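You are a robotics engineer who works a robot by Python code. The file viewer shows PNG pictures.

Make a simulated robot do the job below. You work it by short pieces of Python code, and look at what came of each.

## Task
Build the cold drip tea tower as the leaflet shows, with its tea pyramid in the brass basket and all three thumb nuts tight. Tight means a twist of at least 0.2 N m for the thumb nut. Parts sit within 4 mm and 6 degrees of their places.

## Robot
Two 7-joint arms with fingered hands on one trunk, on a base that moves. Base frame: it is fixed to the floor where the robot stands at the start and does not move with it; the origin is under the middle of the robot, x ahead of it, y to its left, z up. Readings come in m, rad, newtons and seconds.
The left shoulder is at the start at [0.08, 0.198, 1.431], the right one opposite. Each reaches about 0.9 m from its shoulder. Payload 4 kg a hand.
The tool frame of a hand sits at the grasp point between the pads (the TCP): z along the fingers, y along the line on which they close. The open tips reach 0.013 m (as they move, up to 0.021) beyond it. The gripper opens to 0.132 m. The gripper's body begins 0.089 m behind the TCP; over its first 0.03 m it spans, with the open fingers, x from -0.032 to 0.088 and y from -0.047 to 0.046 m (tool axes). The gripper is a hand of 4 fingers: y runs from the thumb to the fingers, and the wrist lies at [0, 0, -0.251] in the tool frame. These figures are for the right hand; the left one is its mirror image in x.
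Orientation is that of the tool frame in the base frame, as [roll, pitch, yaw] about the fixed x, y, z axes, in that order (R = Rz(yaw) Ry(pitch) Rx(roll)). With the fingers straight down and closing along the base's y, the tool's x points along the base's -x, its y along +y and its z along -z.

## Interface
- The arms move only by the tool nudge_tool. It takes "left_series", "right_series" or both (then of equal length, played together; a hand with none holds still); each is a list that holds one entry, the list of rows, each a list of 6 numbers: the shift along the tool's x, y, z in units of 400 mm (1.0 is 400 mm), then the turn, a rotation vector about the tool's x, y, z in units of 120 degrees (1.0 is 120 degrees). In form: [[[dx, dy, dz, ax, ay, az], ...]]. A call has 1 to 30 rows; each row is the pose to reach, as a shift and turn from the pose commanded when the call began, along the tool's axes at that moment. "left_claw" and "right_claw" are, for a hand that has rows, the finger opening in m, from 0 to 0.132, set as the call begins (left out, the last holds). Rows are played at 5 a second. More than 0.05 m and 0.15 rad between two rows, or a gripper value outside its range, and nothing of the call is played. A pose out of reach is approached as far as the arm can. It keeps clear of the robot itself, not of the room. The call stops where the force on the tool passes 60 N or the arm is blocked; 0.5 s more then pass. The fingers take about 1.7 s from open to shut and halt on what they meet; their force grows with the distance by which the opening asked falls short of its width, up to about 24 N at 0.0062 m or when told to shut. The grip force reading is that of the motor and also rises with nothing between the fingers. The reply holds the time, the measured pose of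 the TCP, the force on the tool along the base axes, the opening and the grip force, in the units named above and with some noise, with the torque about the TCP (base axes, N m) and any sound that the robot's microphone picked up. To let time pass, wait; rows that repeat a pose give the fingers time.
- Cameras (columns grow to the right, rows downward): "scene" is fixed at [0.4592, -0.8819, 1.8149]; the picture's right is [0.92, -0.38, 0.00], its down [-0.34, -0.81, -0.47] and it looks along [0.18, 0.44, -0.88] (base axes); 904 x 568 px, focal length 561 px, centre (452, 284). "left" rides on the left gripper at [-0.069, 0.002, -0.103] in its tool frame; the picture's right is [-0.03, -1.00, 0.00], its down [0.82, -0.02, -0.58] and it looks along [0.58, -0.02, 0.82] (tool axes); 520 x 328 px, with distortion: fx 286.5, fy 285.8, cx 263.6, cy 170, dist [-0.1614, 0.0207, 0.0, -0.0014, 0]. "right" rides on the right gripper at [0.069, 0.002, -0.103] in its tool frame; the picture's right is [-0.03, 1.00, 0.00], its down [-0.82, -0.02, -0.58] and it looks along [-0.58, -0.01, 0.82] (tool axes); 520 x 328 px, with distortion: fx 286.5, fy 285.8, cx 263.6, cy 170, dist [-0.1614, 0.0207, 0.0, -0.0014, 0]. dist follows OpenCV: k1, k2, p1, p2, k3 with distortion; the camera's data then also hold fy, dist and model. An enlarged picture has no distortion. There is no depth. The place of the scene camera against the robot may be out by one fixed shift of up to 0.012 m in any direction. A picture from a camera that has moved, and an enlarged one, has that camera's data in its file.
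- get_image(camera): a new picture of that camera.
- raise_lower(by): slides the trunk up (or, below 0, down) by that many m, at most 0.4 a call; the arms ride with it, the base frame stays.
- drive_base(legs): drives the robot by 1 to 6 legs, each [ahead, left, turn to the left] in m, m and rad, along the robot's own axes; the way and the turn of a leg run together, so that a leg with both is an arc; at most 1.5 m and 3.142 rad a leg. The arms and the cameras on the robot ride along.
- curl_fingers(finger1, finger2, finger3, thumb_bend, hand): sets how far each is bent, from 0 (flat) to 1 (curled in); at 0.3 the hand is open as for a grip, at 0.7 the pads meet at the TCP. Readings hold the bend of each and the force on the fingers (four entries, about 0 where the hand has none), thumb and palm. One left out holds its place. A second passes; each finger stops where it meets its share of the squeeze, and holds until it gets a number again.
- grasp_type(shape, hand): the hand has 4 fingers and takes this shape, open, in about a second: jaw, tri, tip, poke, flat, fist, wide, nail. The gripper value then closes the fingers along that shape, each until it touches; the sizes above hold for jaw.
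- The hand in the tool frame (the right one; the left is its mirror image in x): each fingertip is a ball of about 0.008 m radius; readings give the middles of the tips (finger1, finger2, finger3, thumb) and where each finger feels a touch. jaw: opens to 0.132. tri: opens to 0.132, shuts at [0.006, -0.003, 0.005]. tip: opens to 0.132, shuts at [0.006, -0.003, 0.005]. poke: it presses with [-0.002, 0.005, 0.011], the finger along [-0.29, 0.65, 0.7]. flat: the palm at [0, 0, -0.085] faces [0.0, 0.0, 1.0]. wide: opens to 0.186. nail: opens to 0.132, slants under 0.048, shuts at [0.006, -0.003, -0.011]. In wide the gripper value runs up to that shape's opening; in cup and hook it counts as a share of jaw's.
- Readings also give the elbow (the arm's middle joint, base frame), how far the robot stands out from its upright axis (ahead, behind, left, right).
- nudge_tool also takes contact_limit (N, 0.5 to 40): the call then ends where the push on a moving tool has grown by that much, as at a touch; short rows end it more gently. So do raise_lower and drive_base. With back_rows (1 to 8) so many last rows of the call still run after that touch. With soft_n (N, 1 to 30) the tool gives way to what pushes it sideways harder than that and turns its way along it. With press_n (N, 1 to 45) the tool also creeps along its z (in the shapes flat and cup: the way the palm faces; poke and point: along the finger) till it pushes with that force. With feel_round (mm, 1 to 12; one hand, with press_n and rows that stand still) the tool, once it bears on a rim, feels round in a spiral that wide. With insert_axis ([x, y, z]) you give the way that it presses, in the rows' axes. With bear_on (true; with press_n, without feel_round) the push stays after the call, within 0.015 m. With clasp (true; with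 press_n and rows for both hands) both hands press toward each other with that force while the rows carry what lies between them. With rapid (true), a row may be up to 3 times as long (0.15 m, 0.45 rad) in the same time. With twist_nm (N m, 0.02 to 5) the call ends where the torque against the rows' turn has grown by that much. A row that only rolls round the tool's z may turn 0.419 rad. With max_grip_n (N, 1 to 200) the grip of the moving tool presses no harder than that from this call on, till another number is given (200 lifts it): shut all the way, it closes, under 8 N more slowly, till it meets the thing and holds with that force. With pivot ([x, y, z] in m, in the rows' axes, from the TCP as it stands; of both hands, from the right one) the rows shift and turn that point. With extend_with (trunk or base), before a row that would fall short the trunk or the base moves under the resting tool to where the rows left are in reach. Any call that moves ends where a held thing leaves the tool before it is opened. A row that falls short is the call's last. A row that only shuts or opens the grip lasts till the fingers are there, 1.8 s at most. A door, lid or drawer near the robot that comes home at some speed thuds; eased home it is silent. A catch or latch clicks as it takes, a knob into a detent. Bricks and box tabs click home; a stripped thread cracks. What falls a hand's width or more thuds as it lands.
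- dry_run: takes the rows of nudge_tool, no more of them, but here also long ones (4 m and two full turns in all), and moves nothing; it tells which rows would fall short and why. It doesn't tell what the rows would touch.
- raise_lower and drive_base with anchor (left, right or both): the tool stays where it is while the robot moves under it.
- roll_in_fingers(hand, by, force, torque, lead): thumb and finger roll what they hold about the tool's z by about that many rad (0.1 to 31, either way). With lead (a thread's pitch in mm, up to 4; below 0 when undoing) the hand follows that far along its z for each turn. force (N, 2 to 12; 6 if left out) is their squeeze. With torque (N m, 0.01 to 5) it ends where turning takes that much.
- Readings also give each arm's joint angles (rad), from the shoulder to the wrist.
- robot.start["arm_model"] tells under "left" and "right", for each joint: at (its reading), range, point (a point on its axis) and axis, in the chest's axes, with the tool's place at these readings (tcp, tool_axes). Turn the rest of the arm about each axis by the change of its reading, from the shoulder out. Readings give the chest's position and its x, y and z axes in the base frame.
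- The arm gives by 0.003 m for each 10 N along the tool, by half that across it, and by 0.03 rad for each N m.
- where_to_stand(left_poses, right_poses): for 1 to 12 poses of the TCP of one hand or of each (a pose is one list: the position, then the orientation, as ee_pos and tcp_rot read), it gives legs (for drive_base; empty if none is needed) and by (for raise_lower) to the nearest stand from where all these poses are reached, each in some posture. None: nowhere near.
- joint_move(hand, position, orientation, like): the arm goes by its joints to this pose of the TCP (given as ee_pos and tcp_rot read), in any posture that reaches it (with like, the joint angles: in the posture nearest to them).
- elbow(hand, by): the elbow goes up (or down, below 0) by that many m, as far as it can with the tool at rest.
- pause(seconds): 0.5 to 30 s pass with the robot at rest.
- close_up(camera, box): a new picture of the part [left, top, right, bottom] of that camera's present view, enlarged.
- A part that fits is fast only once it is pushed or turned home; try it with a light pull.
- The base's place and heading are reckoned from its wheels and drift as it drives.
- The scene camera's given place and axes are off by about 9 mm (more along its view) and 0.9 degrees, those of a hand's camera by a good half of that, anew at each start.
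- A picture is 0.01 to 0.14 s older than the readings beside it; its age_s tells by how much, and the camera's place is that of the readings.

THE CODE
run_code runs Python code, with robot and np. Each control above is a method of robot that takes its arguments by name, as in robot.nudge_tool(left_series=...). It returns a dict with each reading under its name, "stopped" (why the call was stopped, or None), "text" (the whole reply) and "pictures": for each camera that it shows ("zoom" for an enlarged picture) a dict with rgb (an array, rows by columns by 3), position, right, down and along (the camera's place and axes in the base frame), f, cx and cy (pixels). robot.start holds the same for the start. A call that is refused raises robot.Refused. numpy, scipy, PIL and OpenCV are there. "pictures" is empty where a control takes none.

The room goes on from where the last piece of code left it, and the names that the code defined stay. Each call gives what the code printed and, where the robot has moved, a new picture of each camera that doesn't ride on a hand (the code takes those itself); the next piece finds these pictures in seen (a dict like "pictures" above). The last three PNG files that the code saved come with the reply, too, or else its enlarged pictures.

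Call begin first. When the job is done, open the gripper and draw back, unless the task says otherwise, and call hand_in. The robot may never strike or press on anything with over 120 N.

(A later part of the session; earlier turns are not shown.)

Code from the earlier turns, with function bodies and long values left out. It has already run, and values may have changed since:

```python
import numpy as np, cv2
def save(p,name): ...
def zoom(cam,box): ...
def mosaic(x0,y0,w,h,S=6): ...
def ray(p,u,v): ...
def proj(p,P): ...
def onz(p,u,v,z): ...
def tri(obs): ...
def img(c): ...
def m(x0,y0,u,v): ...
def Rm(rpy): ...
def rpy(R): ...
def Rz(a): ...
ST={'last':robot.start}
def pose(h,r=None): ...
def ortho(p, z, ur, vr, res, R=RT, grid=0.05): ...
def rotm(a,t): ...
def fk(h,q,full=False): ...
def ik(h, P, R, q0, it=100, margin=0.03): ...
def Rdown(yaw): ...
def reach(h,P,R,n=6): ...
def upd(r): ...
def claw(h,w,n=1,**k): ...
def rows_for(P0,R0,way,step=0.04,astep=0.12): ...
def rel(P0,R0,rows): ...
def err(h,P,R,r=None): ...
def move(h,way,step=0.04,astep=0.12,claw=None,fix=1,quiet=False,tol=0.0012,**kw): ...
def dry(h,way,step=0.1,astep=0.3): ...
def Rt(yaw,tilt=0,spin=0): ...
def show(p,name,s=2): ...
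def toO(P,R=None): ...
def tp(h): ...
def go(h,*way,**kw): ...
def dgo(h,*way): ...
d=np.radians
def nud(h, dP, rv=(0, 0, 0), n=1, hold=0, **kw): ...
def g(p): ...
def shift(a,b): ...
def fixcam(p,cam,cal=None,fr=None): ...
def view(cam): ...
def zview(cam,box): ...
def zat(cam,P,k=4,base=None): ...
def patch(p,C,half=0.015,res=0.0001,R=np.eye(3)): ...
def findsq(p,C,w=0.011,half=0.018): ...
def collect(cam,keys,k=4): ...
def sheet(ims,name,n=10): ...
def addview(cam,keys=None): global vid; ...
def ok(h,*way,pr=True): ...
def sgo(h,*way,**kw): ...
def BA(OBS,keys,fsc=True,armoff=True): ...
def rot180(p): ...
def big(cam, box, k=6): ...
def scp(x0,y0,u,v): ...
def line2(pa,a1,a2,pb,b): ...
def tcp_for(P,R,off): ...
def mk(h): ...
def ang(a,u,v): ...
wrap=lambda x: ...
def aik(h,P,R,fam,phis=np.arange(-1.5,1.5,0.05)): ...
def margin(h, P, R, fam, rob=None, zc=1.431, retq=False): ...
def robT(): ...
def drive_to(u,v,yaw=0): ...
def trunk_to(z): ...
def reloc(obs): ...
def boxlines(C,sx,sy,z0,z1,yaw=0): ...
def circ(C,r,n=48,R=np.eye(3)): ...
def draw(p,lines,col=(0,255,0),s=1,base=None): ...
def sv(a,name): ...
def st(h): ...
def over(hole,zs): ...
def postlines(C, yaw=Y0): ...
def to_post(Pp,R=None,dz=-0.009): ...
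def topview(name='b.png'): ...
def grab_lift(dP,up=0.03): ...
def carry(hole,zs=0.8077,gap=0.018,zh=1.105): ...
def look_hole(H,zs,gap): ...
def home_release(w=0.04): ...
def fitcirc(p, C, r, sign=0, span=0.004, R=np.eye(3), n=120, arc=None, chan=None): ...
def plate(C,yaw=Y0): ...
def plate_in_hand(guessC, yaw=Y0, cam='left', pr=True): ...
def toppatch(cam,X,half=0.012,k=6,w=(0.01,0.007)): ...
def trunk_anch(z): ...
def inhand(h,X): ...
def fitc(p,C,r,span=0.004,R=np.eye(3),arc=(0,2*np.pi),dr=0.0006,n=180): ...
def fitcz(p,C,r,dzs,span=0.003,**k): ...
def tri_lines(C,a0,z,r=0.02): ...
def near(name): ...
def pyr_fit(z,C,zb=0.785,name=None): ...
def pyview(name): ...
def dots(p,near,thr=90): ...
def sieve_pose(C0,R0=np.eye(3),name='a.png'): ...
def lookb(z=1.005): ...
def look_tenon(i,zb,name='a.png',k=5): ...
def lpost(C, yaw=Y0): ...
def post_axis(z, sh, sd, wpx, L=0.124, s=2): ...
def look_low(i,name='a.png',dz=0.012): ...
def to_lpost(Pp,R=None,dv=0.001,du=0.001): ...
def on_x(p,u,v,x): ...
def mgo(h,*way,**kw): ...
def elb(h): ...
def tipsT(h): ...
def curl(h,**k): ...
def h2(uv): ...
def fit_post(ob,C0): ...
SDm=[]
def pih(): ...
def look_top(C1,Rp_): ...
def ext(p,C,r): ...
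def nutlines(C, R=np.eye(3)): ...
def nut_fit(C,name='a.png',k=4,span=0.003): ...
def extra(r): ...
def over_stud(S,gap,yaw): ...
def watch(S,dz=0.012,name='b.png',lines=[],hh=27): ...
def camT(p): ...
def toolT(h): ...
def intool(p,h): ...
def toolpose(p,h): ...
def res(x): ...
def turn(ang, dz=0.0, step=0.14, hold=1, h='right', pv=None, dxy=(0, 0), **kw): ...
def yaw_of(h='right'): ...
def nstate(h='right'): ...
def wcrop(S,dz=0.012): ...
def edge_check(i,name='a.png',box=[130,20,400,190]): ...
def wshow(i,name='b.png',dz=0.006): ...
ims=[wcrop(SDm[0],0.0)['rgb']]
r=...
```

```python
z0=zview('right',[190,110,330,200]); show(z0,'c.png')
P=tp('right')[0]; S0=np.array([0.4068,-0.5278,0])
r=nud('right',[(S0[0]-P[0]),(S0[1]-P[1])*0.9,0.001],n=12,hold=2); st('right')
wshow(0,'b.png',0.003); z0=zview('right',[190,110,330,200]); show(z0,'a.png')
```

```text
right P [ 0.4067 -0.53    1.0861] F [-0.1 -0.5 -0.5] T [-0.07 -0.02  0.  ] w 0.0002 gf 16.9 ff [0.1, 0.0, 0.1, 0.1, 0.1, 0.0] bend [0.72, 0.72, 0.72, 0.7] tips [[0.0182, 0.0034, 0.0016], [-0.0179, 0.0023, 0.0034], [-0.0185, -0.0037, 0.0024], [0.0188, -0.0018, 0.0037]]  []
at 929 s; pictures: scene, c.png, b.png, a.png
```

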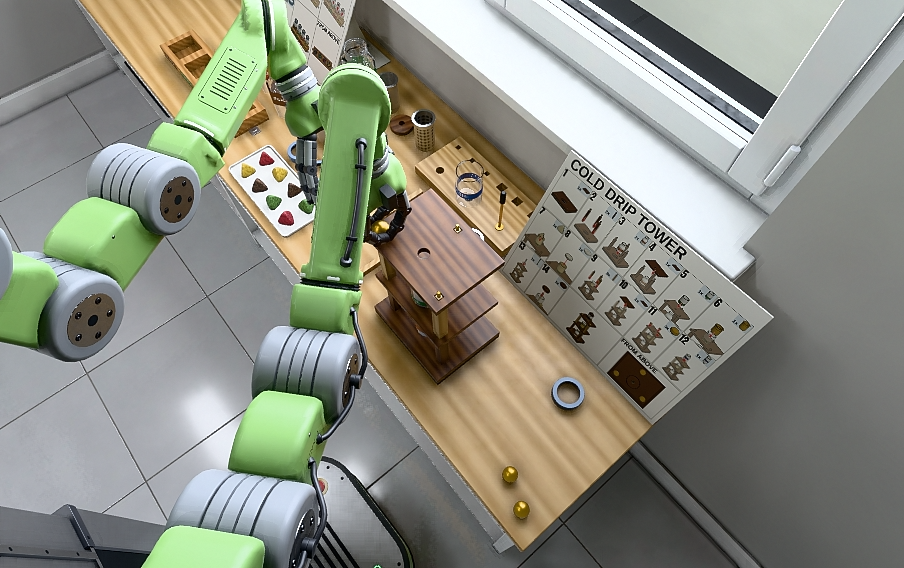

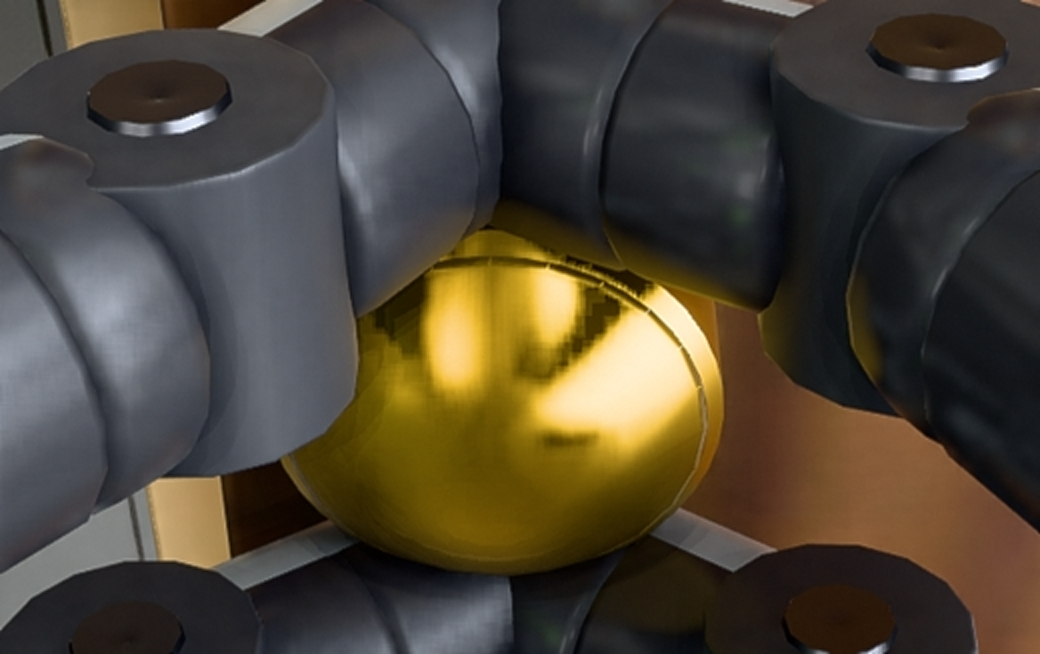

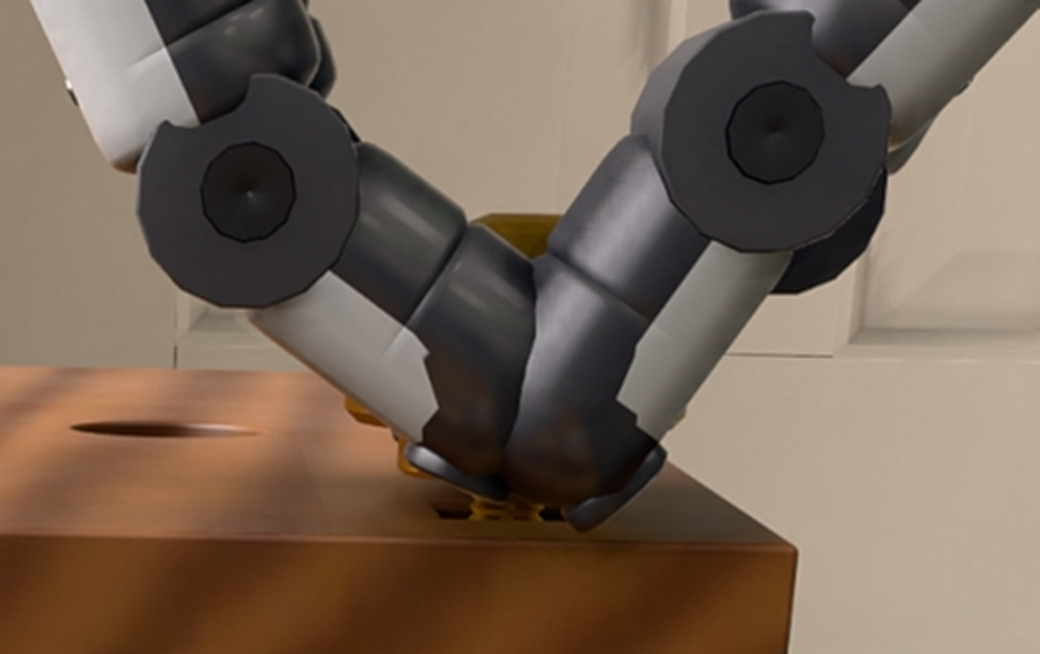

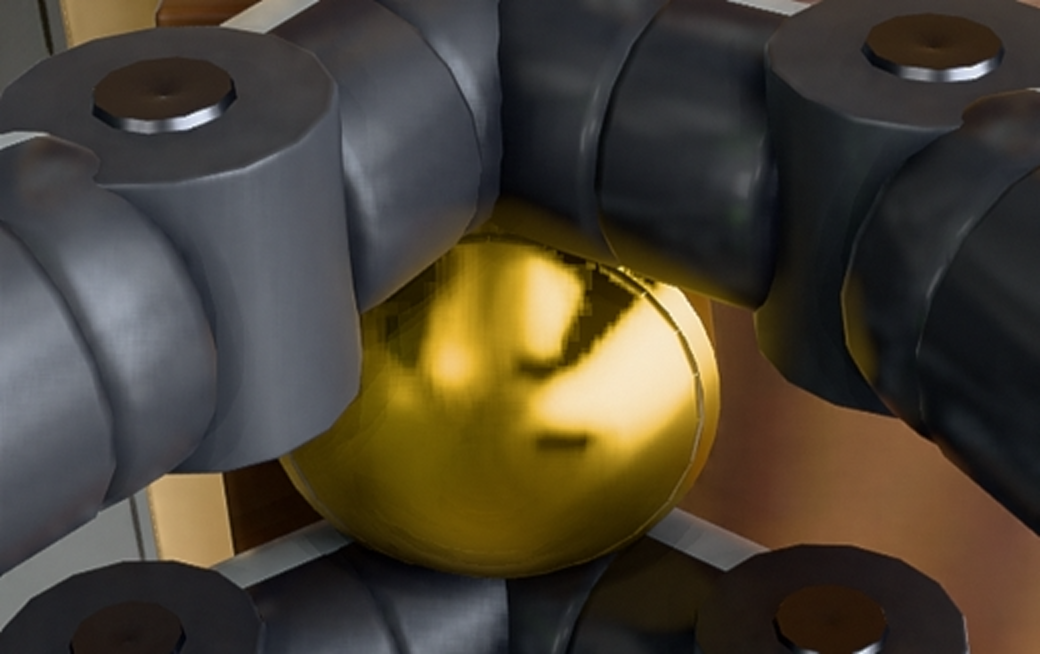

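```python
r=nud('right',[0,0,0.0025],n=2,hold=1); claw('right',0.012,2); claw('right',0.034,3); st('right')
zw=wshow(0,'b.png',0.003); z0=zview('right',[190,110,330,200]); show(z0,'a.png')
```

```text
right P [ 0.4072 -0.5286  1.089 ] F [-0.3  0.3  0.1] T [ 0.01 -0.    0.02] w 0.0335 gf 0.1 ff [0.1, 0.0, 0.1, 0.0, 0.0, 0.0] bend [0.6, 0.6, 0.6, 0.6] tips [[0.018, 0.0249, 0.0055], [-0.0186, 0.0252, 0.0046], [-0.0175, -0.0253, 0.0056], [0.0179, -0.0244, 0.0046]]  []
at 932 s; pictures: scene, b.png, a.png
```

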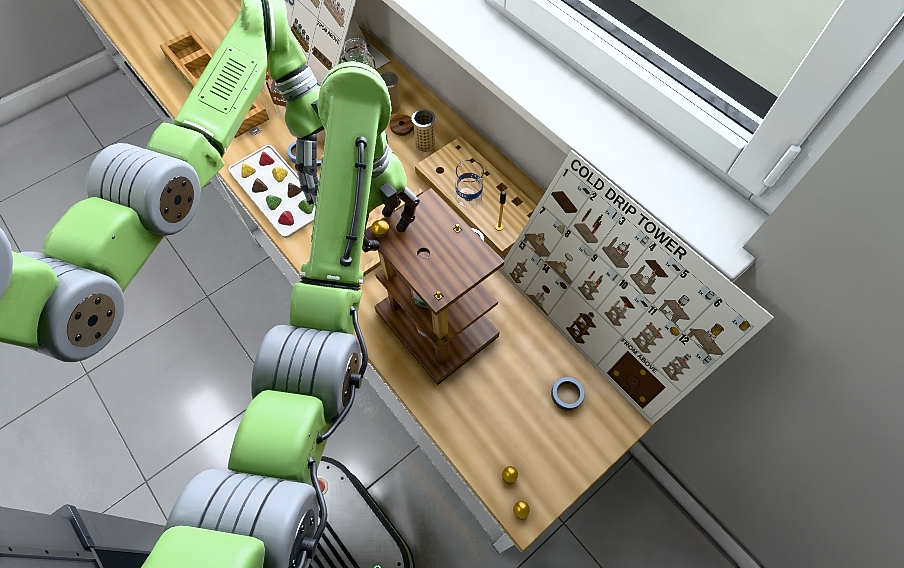

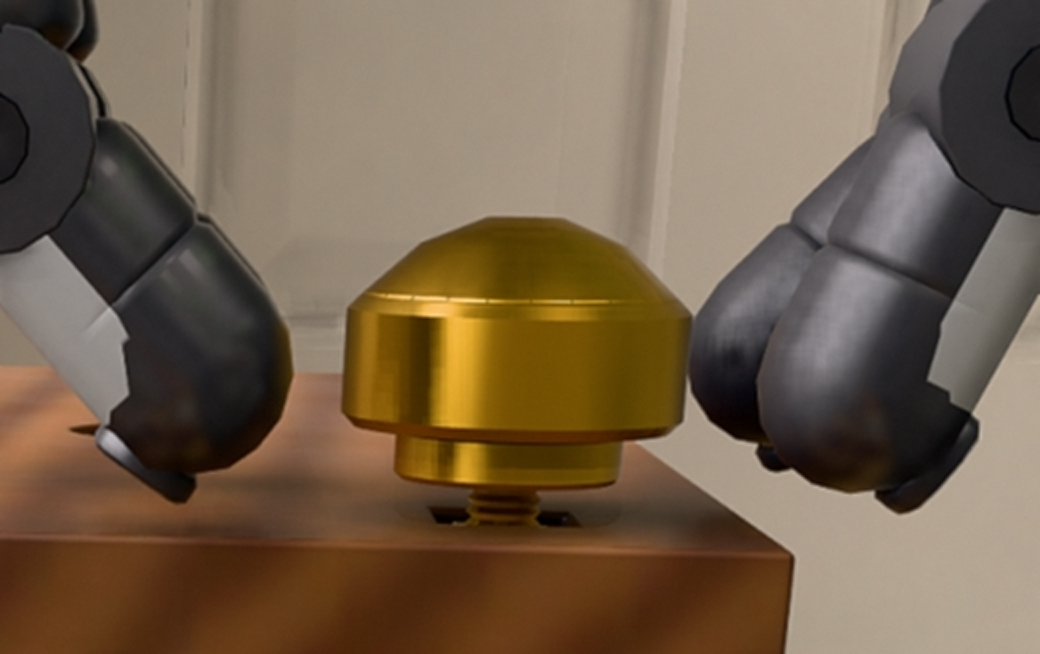

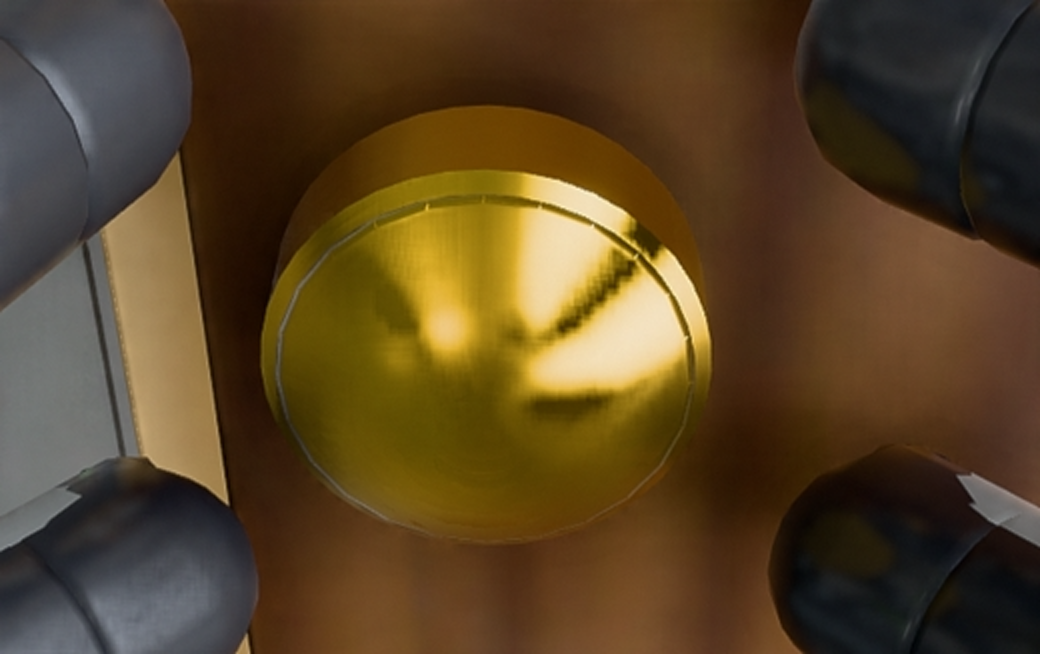

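```python
claw('right',0.038,1)
r=turn(d(-310),pv=np.zeros(3),step=0.3); print(yaw_of())
def nut_in_tool(x0=(0.018,0,0.0148),name=None,span=0.004):
    # ring of the nut in the tool frame; its depth comes from the ring's size
    b=intool(view('right'),'right'); u,v=proj(b,np.array(x0)-[0,0,0.011]); w,h=520/4,328/4
    zr=zview('right',[u-w/2,v-h/2,u+w/2,v+h/2]); z=intool(zr,'right')
    Rn=np.diag([1,-1,-1.]); C=np.array(x0)-[0,0,0.013]
    X,r_,s_=fitc(z,C,0.0125,span=span,dr=0.0005,R=Rn)
    X2=z['position']+(X-z['position'])*0.01238/r_
    if name: sv(draw(z,circ(X,r_)+[(X-[0.002,0,0],X+[0.002,0,0]),(X-[0,0.002,0],X+[0,0.002,0])],s=2),name)
    print('nut in tool',((X+[0,0,0.013])*1000).round(1),'r',round(r_*1000,2),'by size',((X2+[0,0,0.013])*1000).round(1),'score',s_); return X+[0,0,0.013],z
P,R=tp('right'); r=nud('right',R@[-0.018,0,0]+[0,0,1.0897-P[2]],n=6,hold=2,contact_limit=3); st('right')
X,z=nut_in_tool((0.018,0,tp('right')[0][2]-1.0748),'a.png'); wshow(0,'b.png',0.003)
```

```text
-140.1276885160244
right P [ 0.3916 -0.5409  1.0902] F [-0.4 -0.5  0.4] T [-0.02  0.01  0.02] w 0.0373 gf 0.1 ff [0.0, 0.0, 0.0, 0.0, 0.0, 0.0] bend [0.58, 0.58, 0.58, 0.59] tips [[0.018, 0.0263, 0.005], [-0.0185, 0.0264, 0.006], [-0.0184, -0.0271, 0.0055], [0.018, -0.0267, 0.0059]]  []
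nut in tool [19.8 -1.6 15.4] r 12.17 by size [18.9 -1.7 17.2] score 0.85
at 939 s; pictures: scene, a.png, b.png
```

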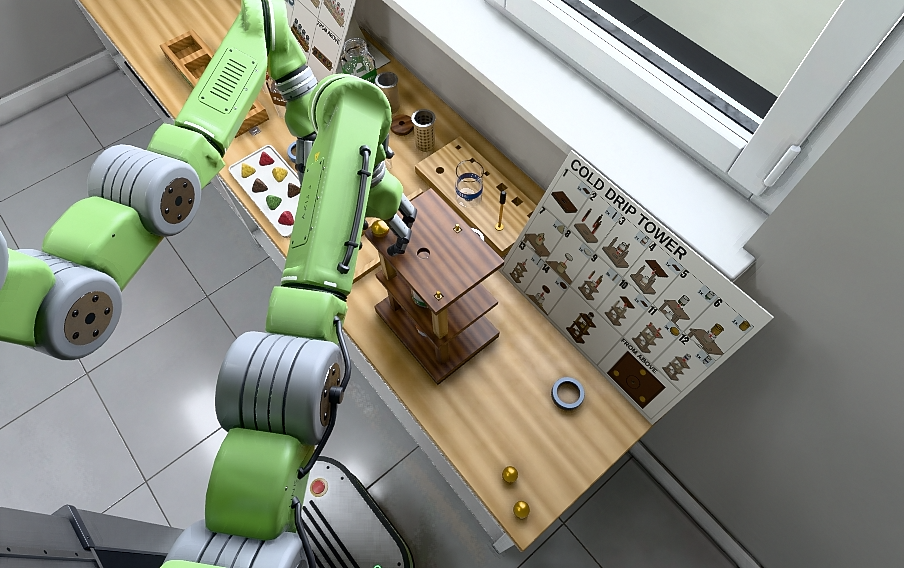

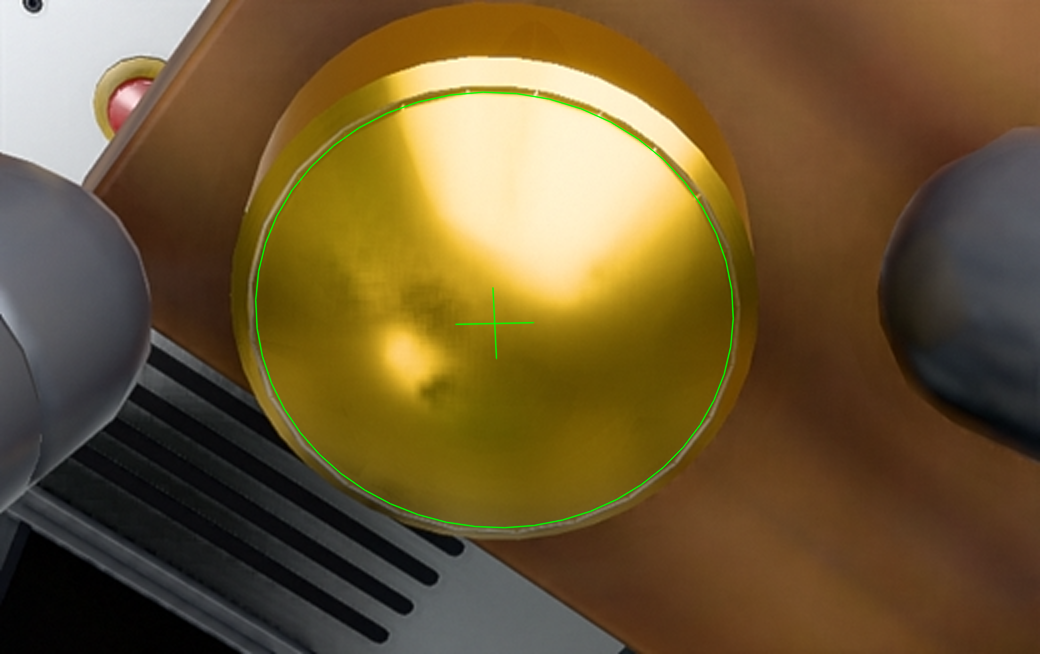

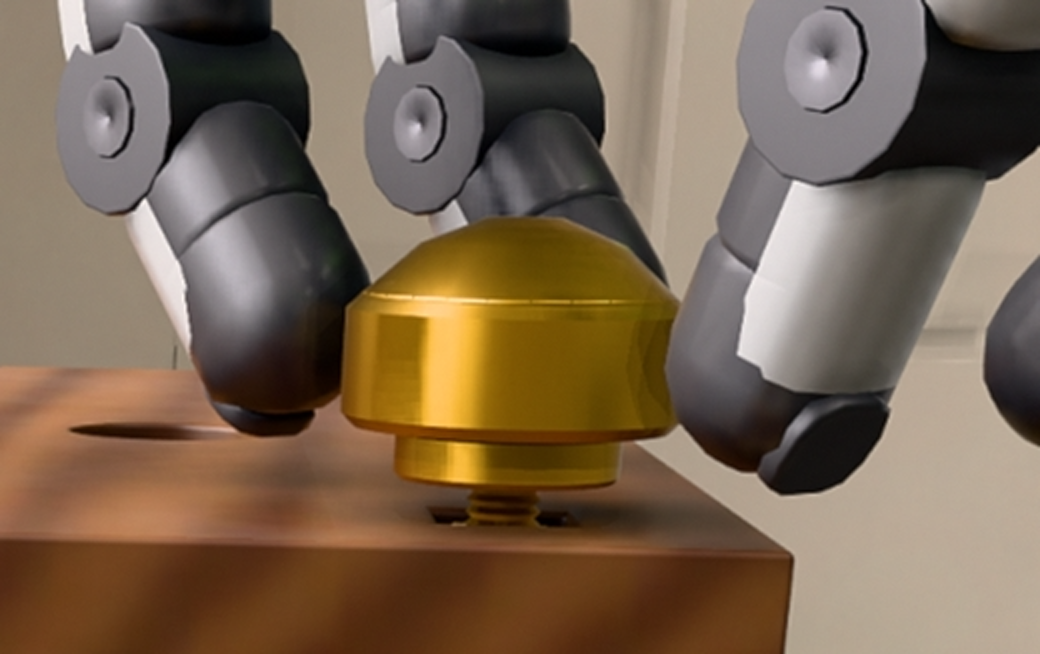

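```python
PV=np.array([0.0181,0.0,0.0]); NT=np.array([0.0188,0.0004])
def centre_on_nut(zf,tol=0.0006,n=3,name='a.png'):
    for k in range(n):
        X,z=nut_in_tool((0.0188,0,tp('right')[0][2]-zf),name); e=X[:2]-NT
        if np.abs(e).max()<tol: break
        R=tp('right')[1]; nud('right',R@[e[0],e[1],0],n=1,hold=2)
    return X
centre_on_nut(1.0748,name='c.png')
curl('right',finger1=0.70,thumb_bend=0.70); nstate(); X,z=nut_in_tool((0.0188,0,0.015),'a.png',span=0.003); wshow(0,'b.png',0.003); print(ST['last']['right_fingertips'])
```

```text
nut in tool [19.7 -1.6 15.4] r 12.17 by size [18.8 -1.7 17.2] score 0.83
nut in tool [19.   0.1 15.3] r 12.33 by size [18.8  0.1 15.7] score 0.82
{'finger1': 0.7, 'thumb_bend': 0.7} bend [0.54, 0.58, 0.58, 0.72] ff [16.7, 0.0, 0.0, 0.0, 9.8, 0.0] F [-1.   0.8  2.4] touch [[0.019, 0.0292, 0.0113], None, None, [0.017, 0.0005, 0.0044]] 
axis [ 0.4047 -0.5271  1.0919] yaw -140.4 q7 -2.382 F [-1.   0.8  2.4] Tz nut -0.063 T [-0.17 -0.17 -0.04] ff 16.7 9.8 
nut in tool [15.7  1.1 15. ] r 12.67 by size [16.9  1.2 12.7] score 0.31
[[0.0184, 0.0321, 0.0104], [-0.0185, 0.0264, 0.006], [-0.0184, -0.0271, 0.0055], [0.0195, -0.004, 0.0021]]
at 941 s; pictures: scene, c.png, a.png, b.png
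```

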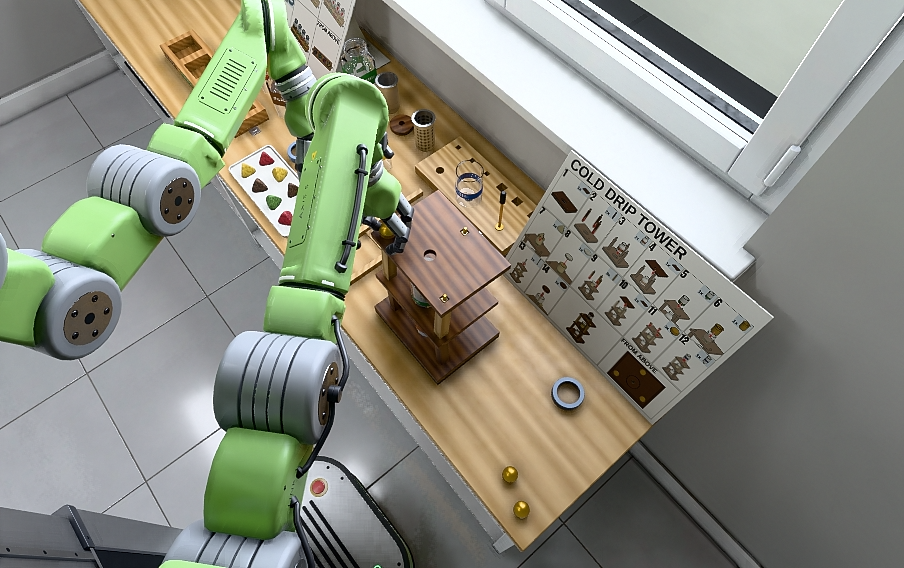

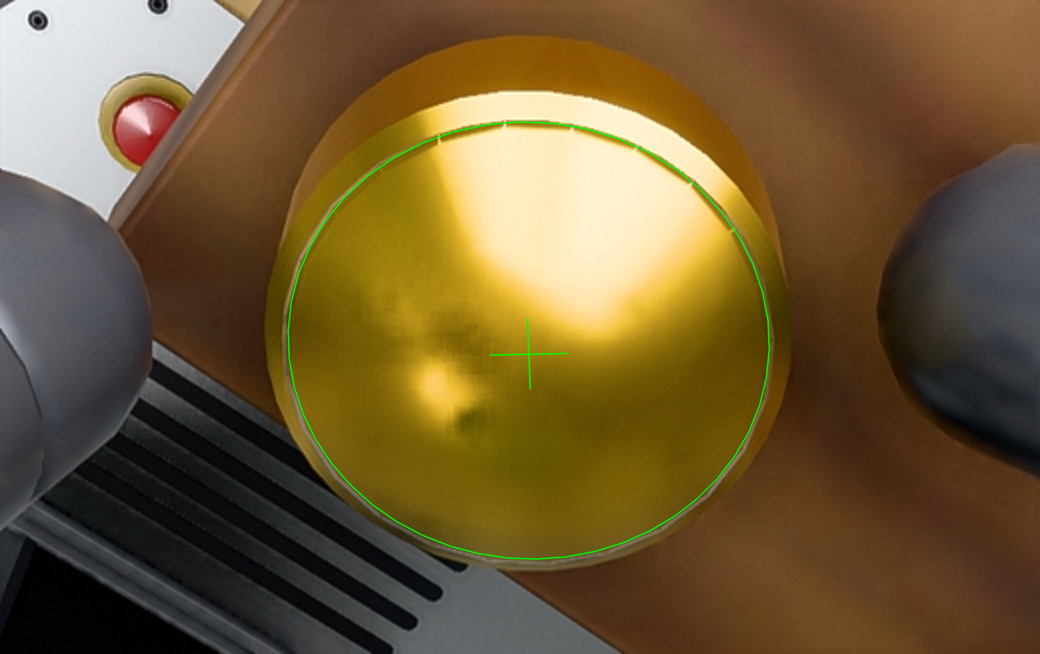

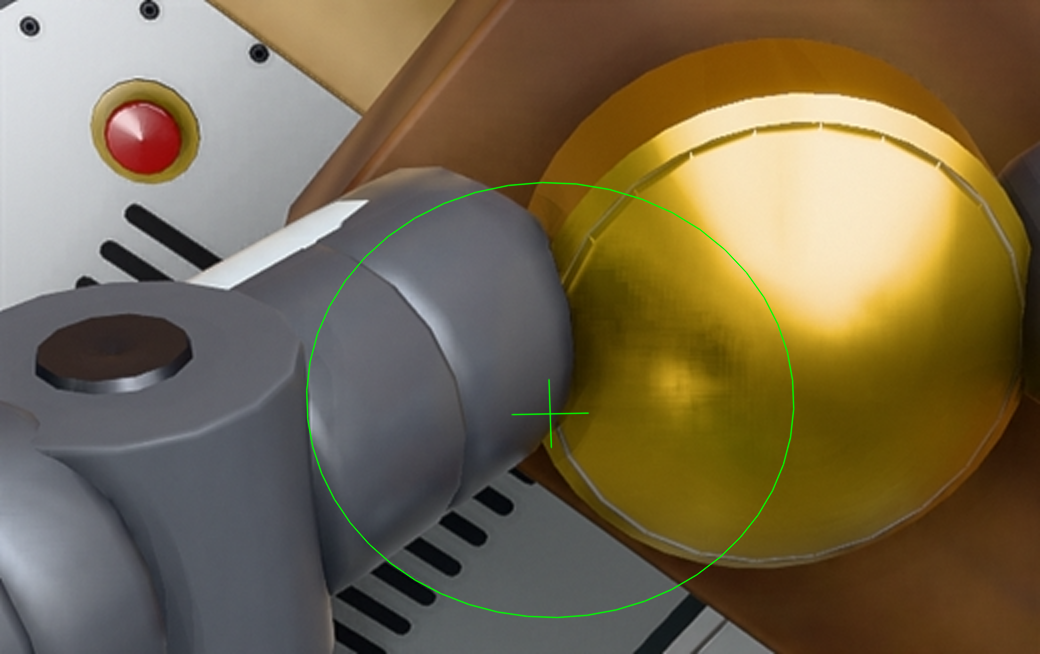

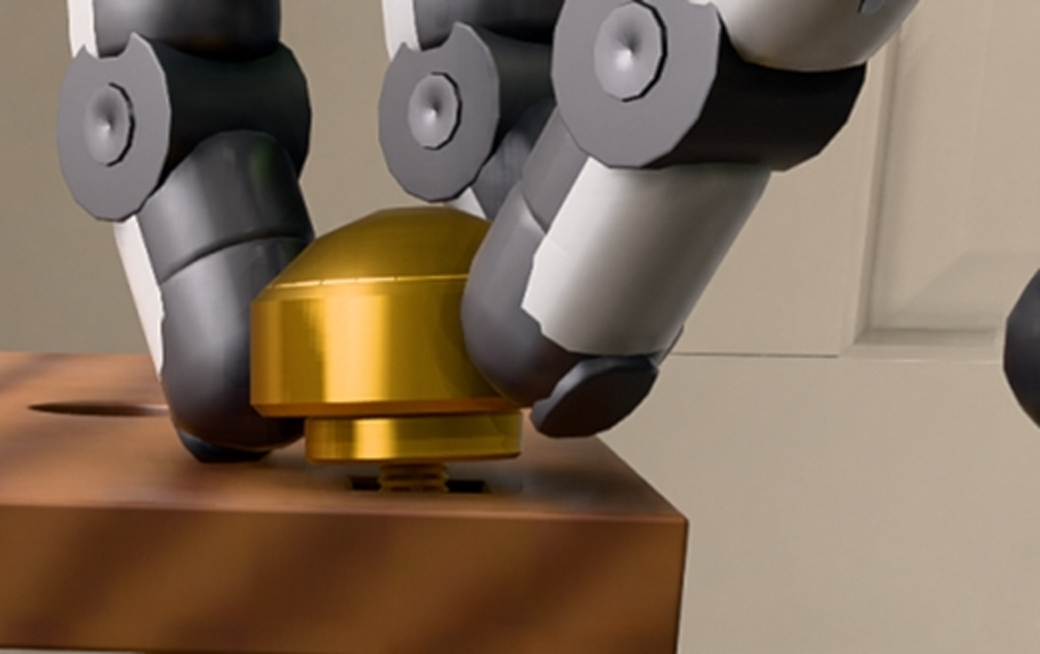

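```python
curl('right',thumb_bend=0.68,finger1=0.57); curl('right',thumb_bend=0.645,finger1=0.59); curl('right',thumb_bend=0.61,finger1=0.585); claw('right',0.038,2); nstate(); print(ST['last']['right_fingertips'])
X,z=nut_in_tool((0.0188,0,0.015),'a.png',span=0.004); wshow(0,'b.png',0.003)
```

```text
{'thumb_bend': 0.68, 'finger1': 0.57} bend [0.55, 0.58, 0.58, 0.69] ff [0.3, 0.1, 0.0, 0.0, 0.6, 0.1] F [-0.7 -0.6  0.3] touch [[0.0168, 0.025, 0.0049], None, None, [0.0174, -0.0006, 0.0048]] 
{'thumb_bend': 0.645, 'finger1': 0.59} bend [0.59, 0.58, 0.58, 0.65] ff [0.1, 0.0, 0.0, 0.0, 0.3, 0.0] F [-0.2  0.1 -0.1] touch [None, None, None, [0.0179, -0.0081, 0.0033]] 
{'thumb_bend': 0.61, 'finger1': 0.585} bend [0.58, 0.58, 0.58, 0.6] ff [0.0, 0.0, 0.1, 0.1, 0.1, 0.0] F [ 0.7  0.4 -0.4] touch None 
axis [ 0.4045 -0.5266  1.0903] yaw -140.4 q7 -2.384 F [-0.6  1.1 -1. ] Tz nut -0.013 T [-0.01 -0.03  0.01] ff 0.0 0.0 
[[0.0179, 0.0263, 0.0052], [-0.0185, 0.0264, 0.006], [-0.0184, -0.0271, 0.0055], [0.0189, -0.0267, 0.0045]]
nut in tool [19.1  0.2 15. ] r 12.17 by size [18.2  0.1 16.8] score 0.83
at 945 s; pictures: scene, a.png, b.png
```

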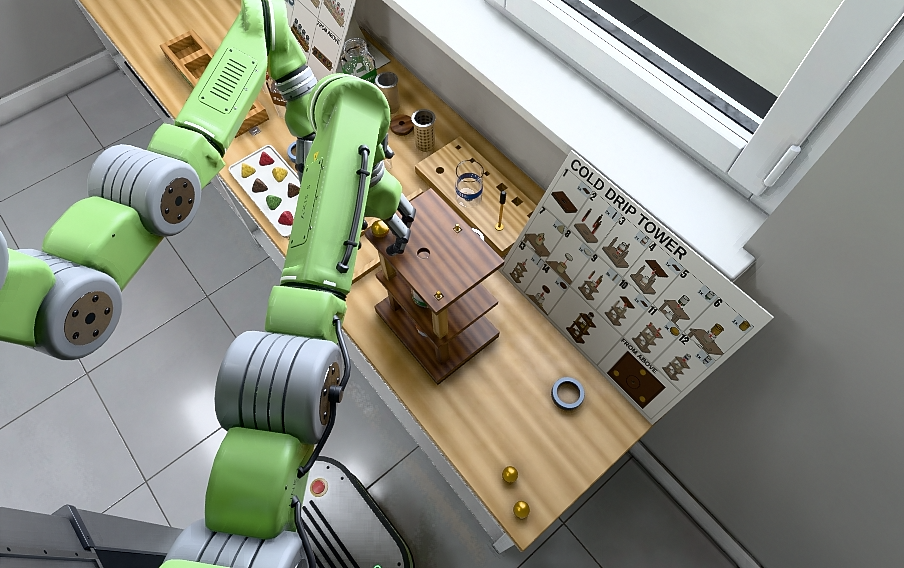

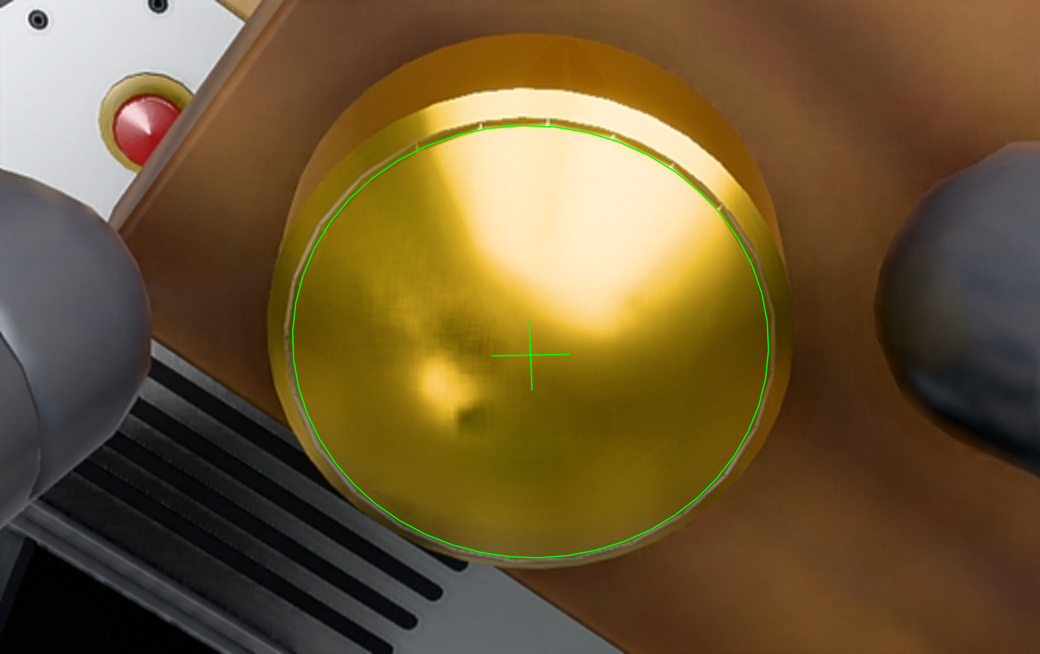

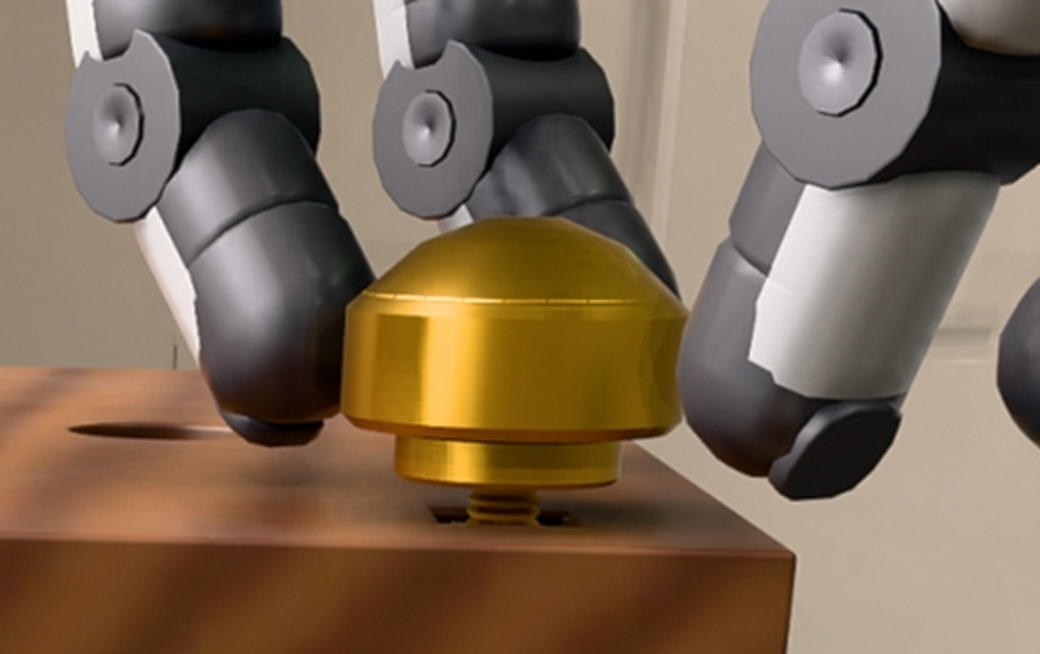

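```python
claw('right',0.030,2); claw('right',0.0,5,max_grip_n=10); nstate(); print(ST['last']['right_fingertips'],ST['last']['right_touch'])
X,z=nut_in_tool((0.0188,0,0.015),'c.png',span=0.003)
r=turn(d(30),twist_nm=0.15,step=0.06,hold=3); nstate(); print(ST['last']['right_fingertips'],ST['last']['right_touch'])
X,z=nut_in_tool((0.0188,0,0.015),'a.png',span=0.003); wshow(0,'b.png',0.003)
```

```text
axis [ 0.4045 -0.5267  1.0898] yaw -140.4 q7 -2.384 F [ 0.3 -0.2 -0.6] Tz nut -0.024 T [-0.07  0.01 -0.03] ff 6.7 6.6 
[[0.0179, 0.0194, 0.0058], [-0.0172, 0.0038, 0.0045], [-0.018, -0.0068, 0.0041], [0.0189, -0.0182, 0.0046]] [[0.0185, 0.013, 0.0046], None, None, [0.0181, -0.0125, 0.0054]]
nut in tool [19.  -0.4 15. ] r 12.33 by size [18.8 -0.4 15.4] score 0.77
axis [ 0.4067 -0.5284  1.0897] yaw -169.9 q7 -1.897 F [-0.7 -0.2  0.1] Tz nut 0.041 T [0.02 0.02 0.04] ff 8.1 8.2 
[[0.0179, 0.0194, 0.0058], [-0.0172, 0.0038, 0.0045], [-0.0179, -0.0061, 0.0038], [0.0177, -0.0179, 0.0046]] [[0.0194, 0.0127, 0.0048], None, None, [0.0185, -0.0117, 0.0045]]
nut in tool [19.  -0.4 15. ] r 12.33 by size [18.8 -0.4 15.4] score 0.79
at 951 s; pictures: scene, c.png, a.png, b.png
```

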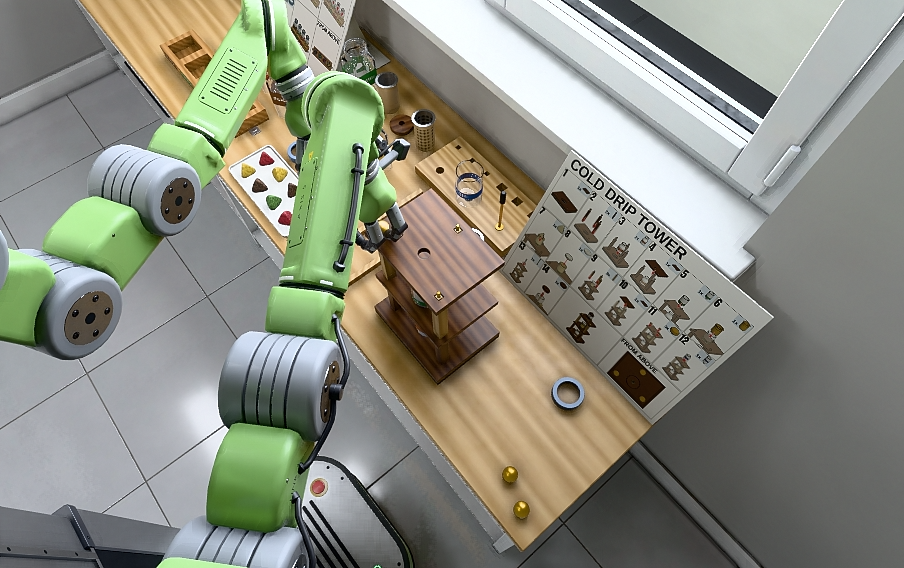

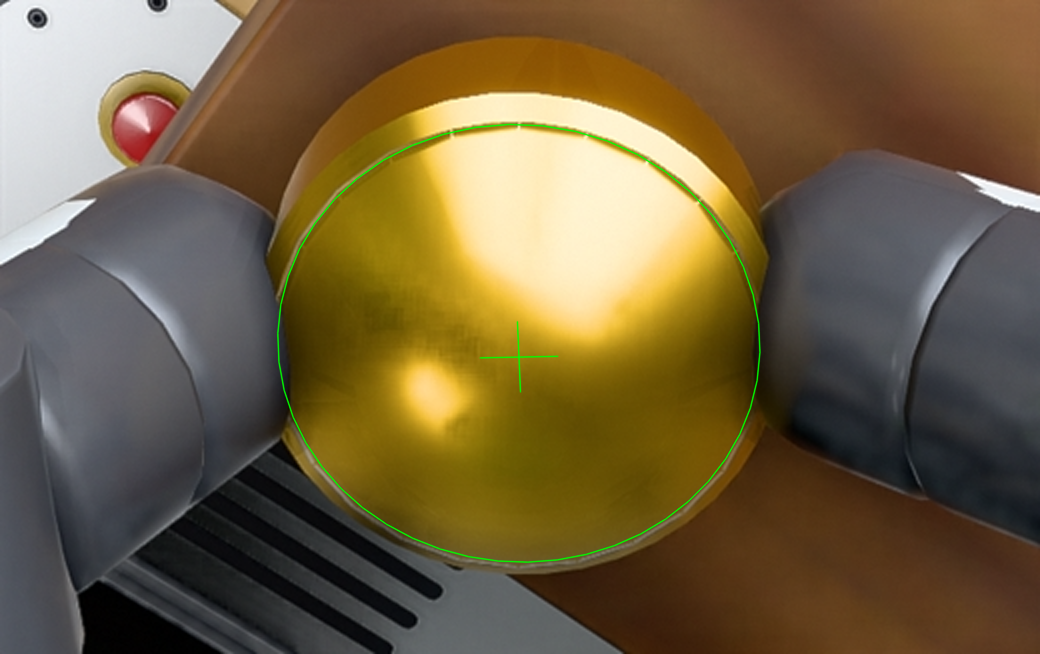

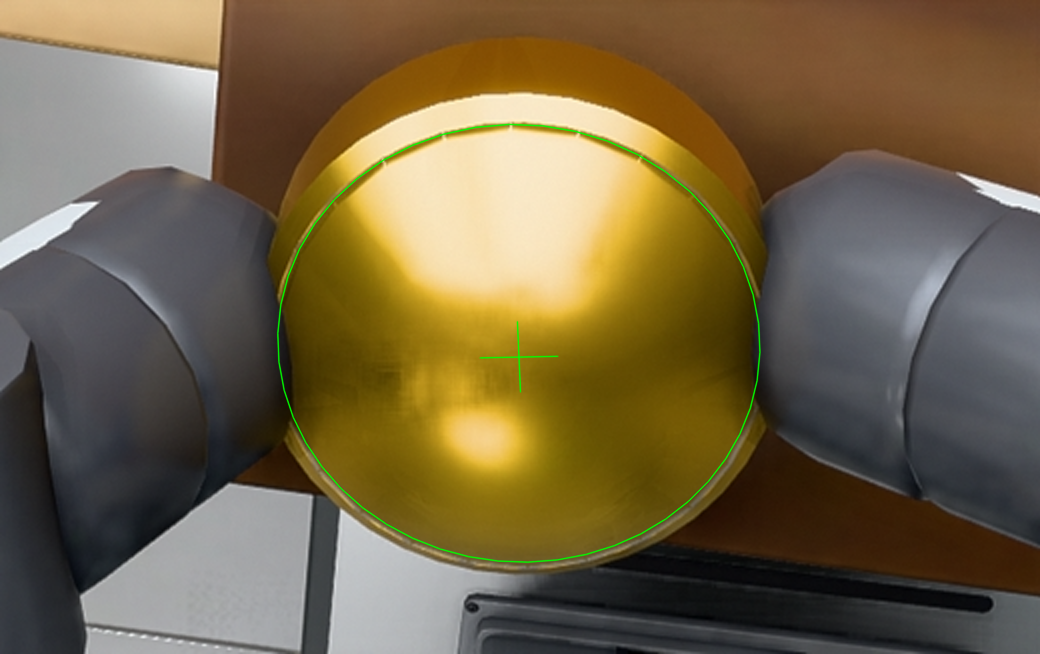

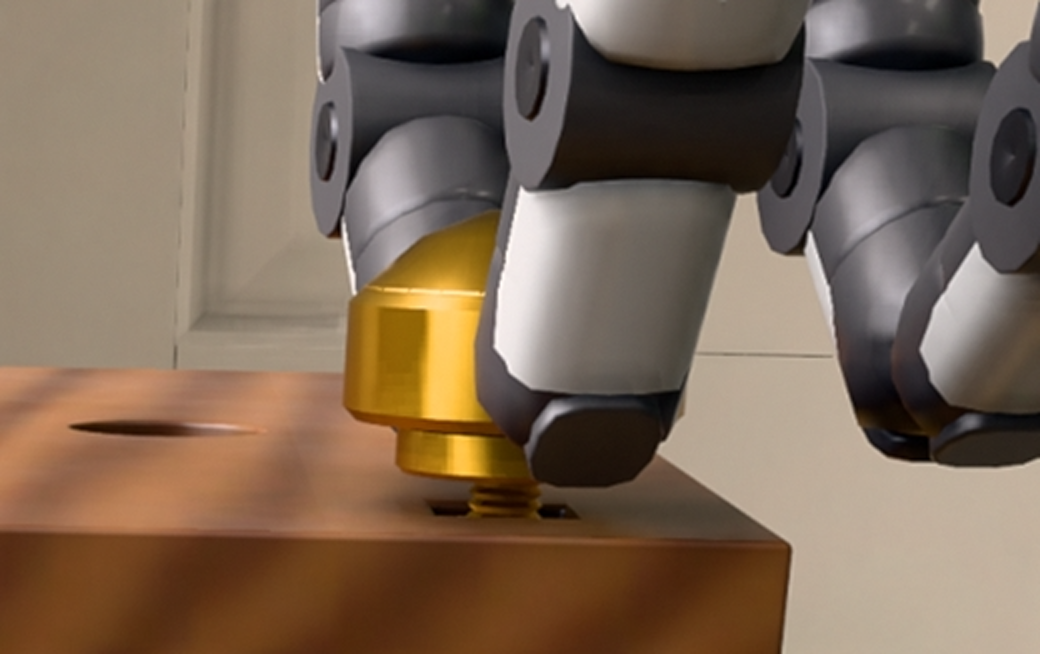

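```python
ims=[];ticks=[]
for k in range(5):
    r=turn(d(58),dz=0.0002,twist_nm=0.15,step=0.09,hold=3); nstate()
    X,z=nut_in_tool((0.0188,0,0.015),span=0.003); ims.append(wcrop(SDm[0],0.003)['rgb']); ticks.append(z['rgb'][20:120,130:390])
    if r['stopped'] or abs(X[0]-0.019)>0.0012 or ST['last']['right_finger forces'][0]<4: break
while len(ims)<6: ims.append(ims[-1]*0)
sv(np.concatenate([np.concatenate(ims[:3],1),np.concatenate(ims[3:],1)],0),'a.png'); sv(np.concatenate(ticks,0),'b.png')
```

```text
axis [ 0.406  -0.5264  1.0899] yaw 132.0 q7 -0.932 F [0.3 0.1 0.6] Tz nut -0.005 T [ 0.04 -0.    0.  ] ff 8.1 8.4 
nut in tool [18.6 -0.6 15. ] r 12.67 by size [19.8 -0.5 12.7] score 0.82
axis [ 0.4054 -0.5273  1.089 ] yaw 74.1 q7 0.014 F [-0.  -0.8  0.3] Tz nut 0.037 T [ 0.02 -0.04  0.04] ff 8.5 8.9 
nut in tool [19.  0. 15.] r 12.33 by size [18.8 -0.  15.4] score 0.67
axis [ 0.4058 -0.5271  1.0904] yaw 15.8 q7 0.923 F [ 0.1 -0.8 -0.5] Tz nut 0.006 T [ 0.   -0.03  0.02] ff 8.2 8.4 
nut in tool [18.7 -0.2 15. ] r 12.5 by size [19.2 -0.2 14. ] score 0.86
axis [ 0.405  -0.5267  1.091 ] yaw -42.2 q7 1.864 F [ 0.8 -0.2  0.5] Tz nut -0.014 T [-0.03 -0.07 -0.02] ff 9.1 9.0 
nut in tool [19.1  0.1 15. ] r 12.5 by size [19.6  0.1 14. ] score 0.72
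axis [ 0.405  -0.527   1.0912] yaw -100.0 q7 2.749 F [ 0.4 -0.8 -2.2] Tz nut -0.001 T [-0.05  0.01 -0.01] ff 8.6 8.3 
nut in tool [19.4 -0.1 15. ] r 12.17 by size [18.5 -0.2 16.8] score 0.79
at 969 s; pictures: scene, a.png, b.png
```

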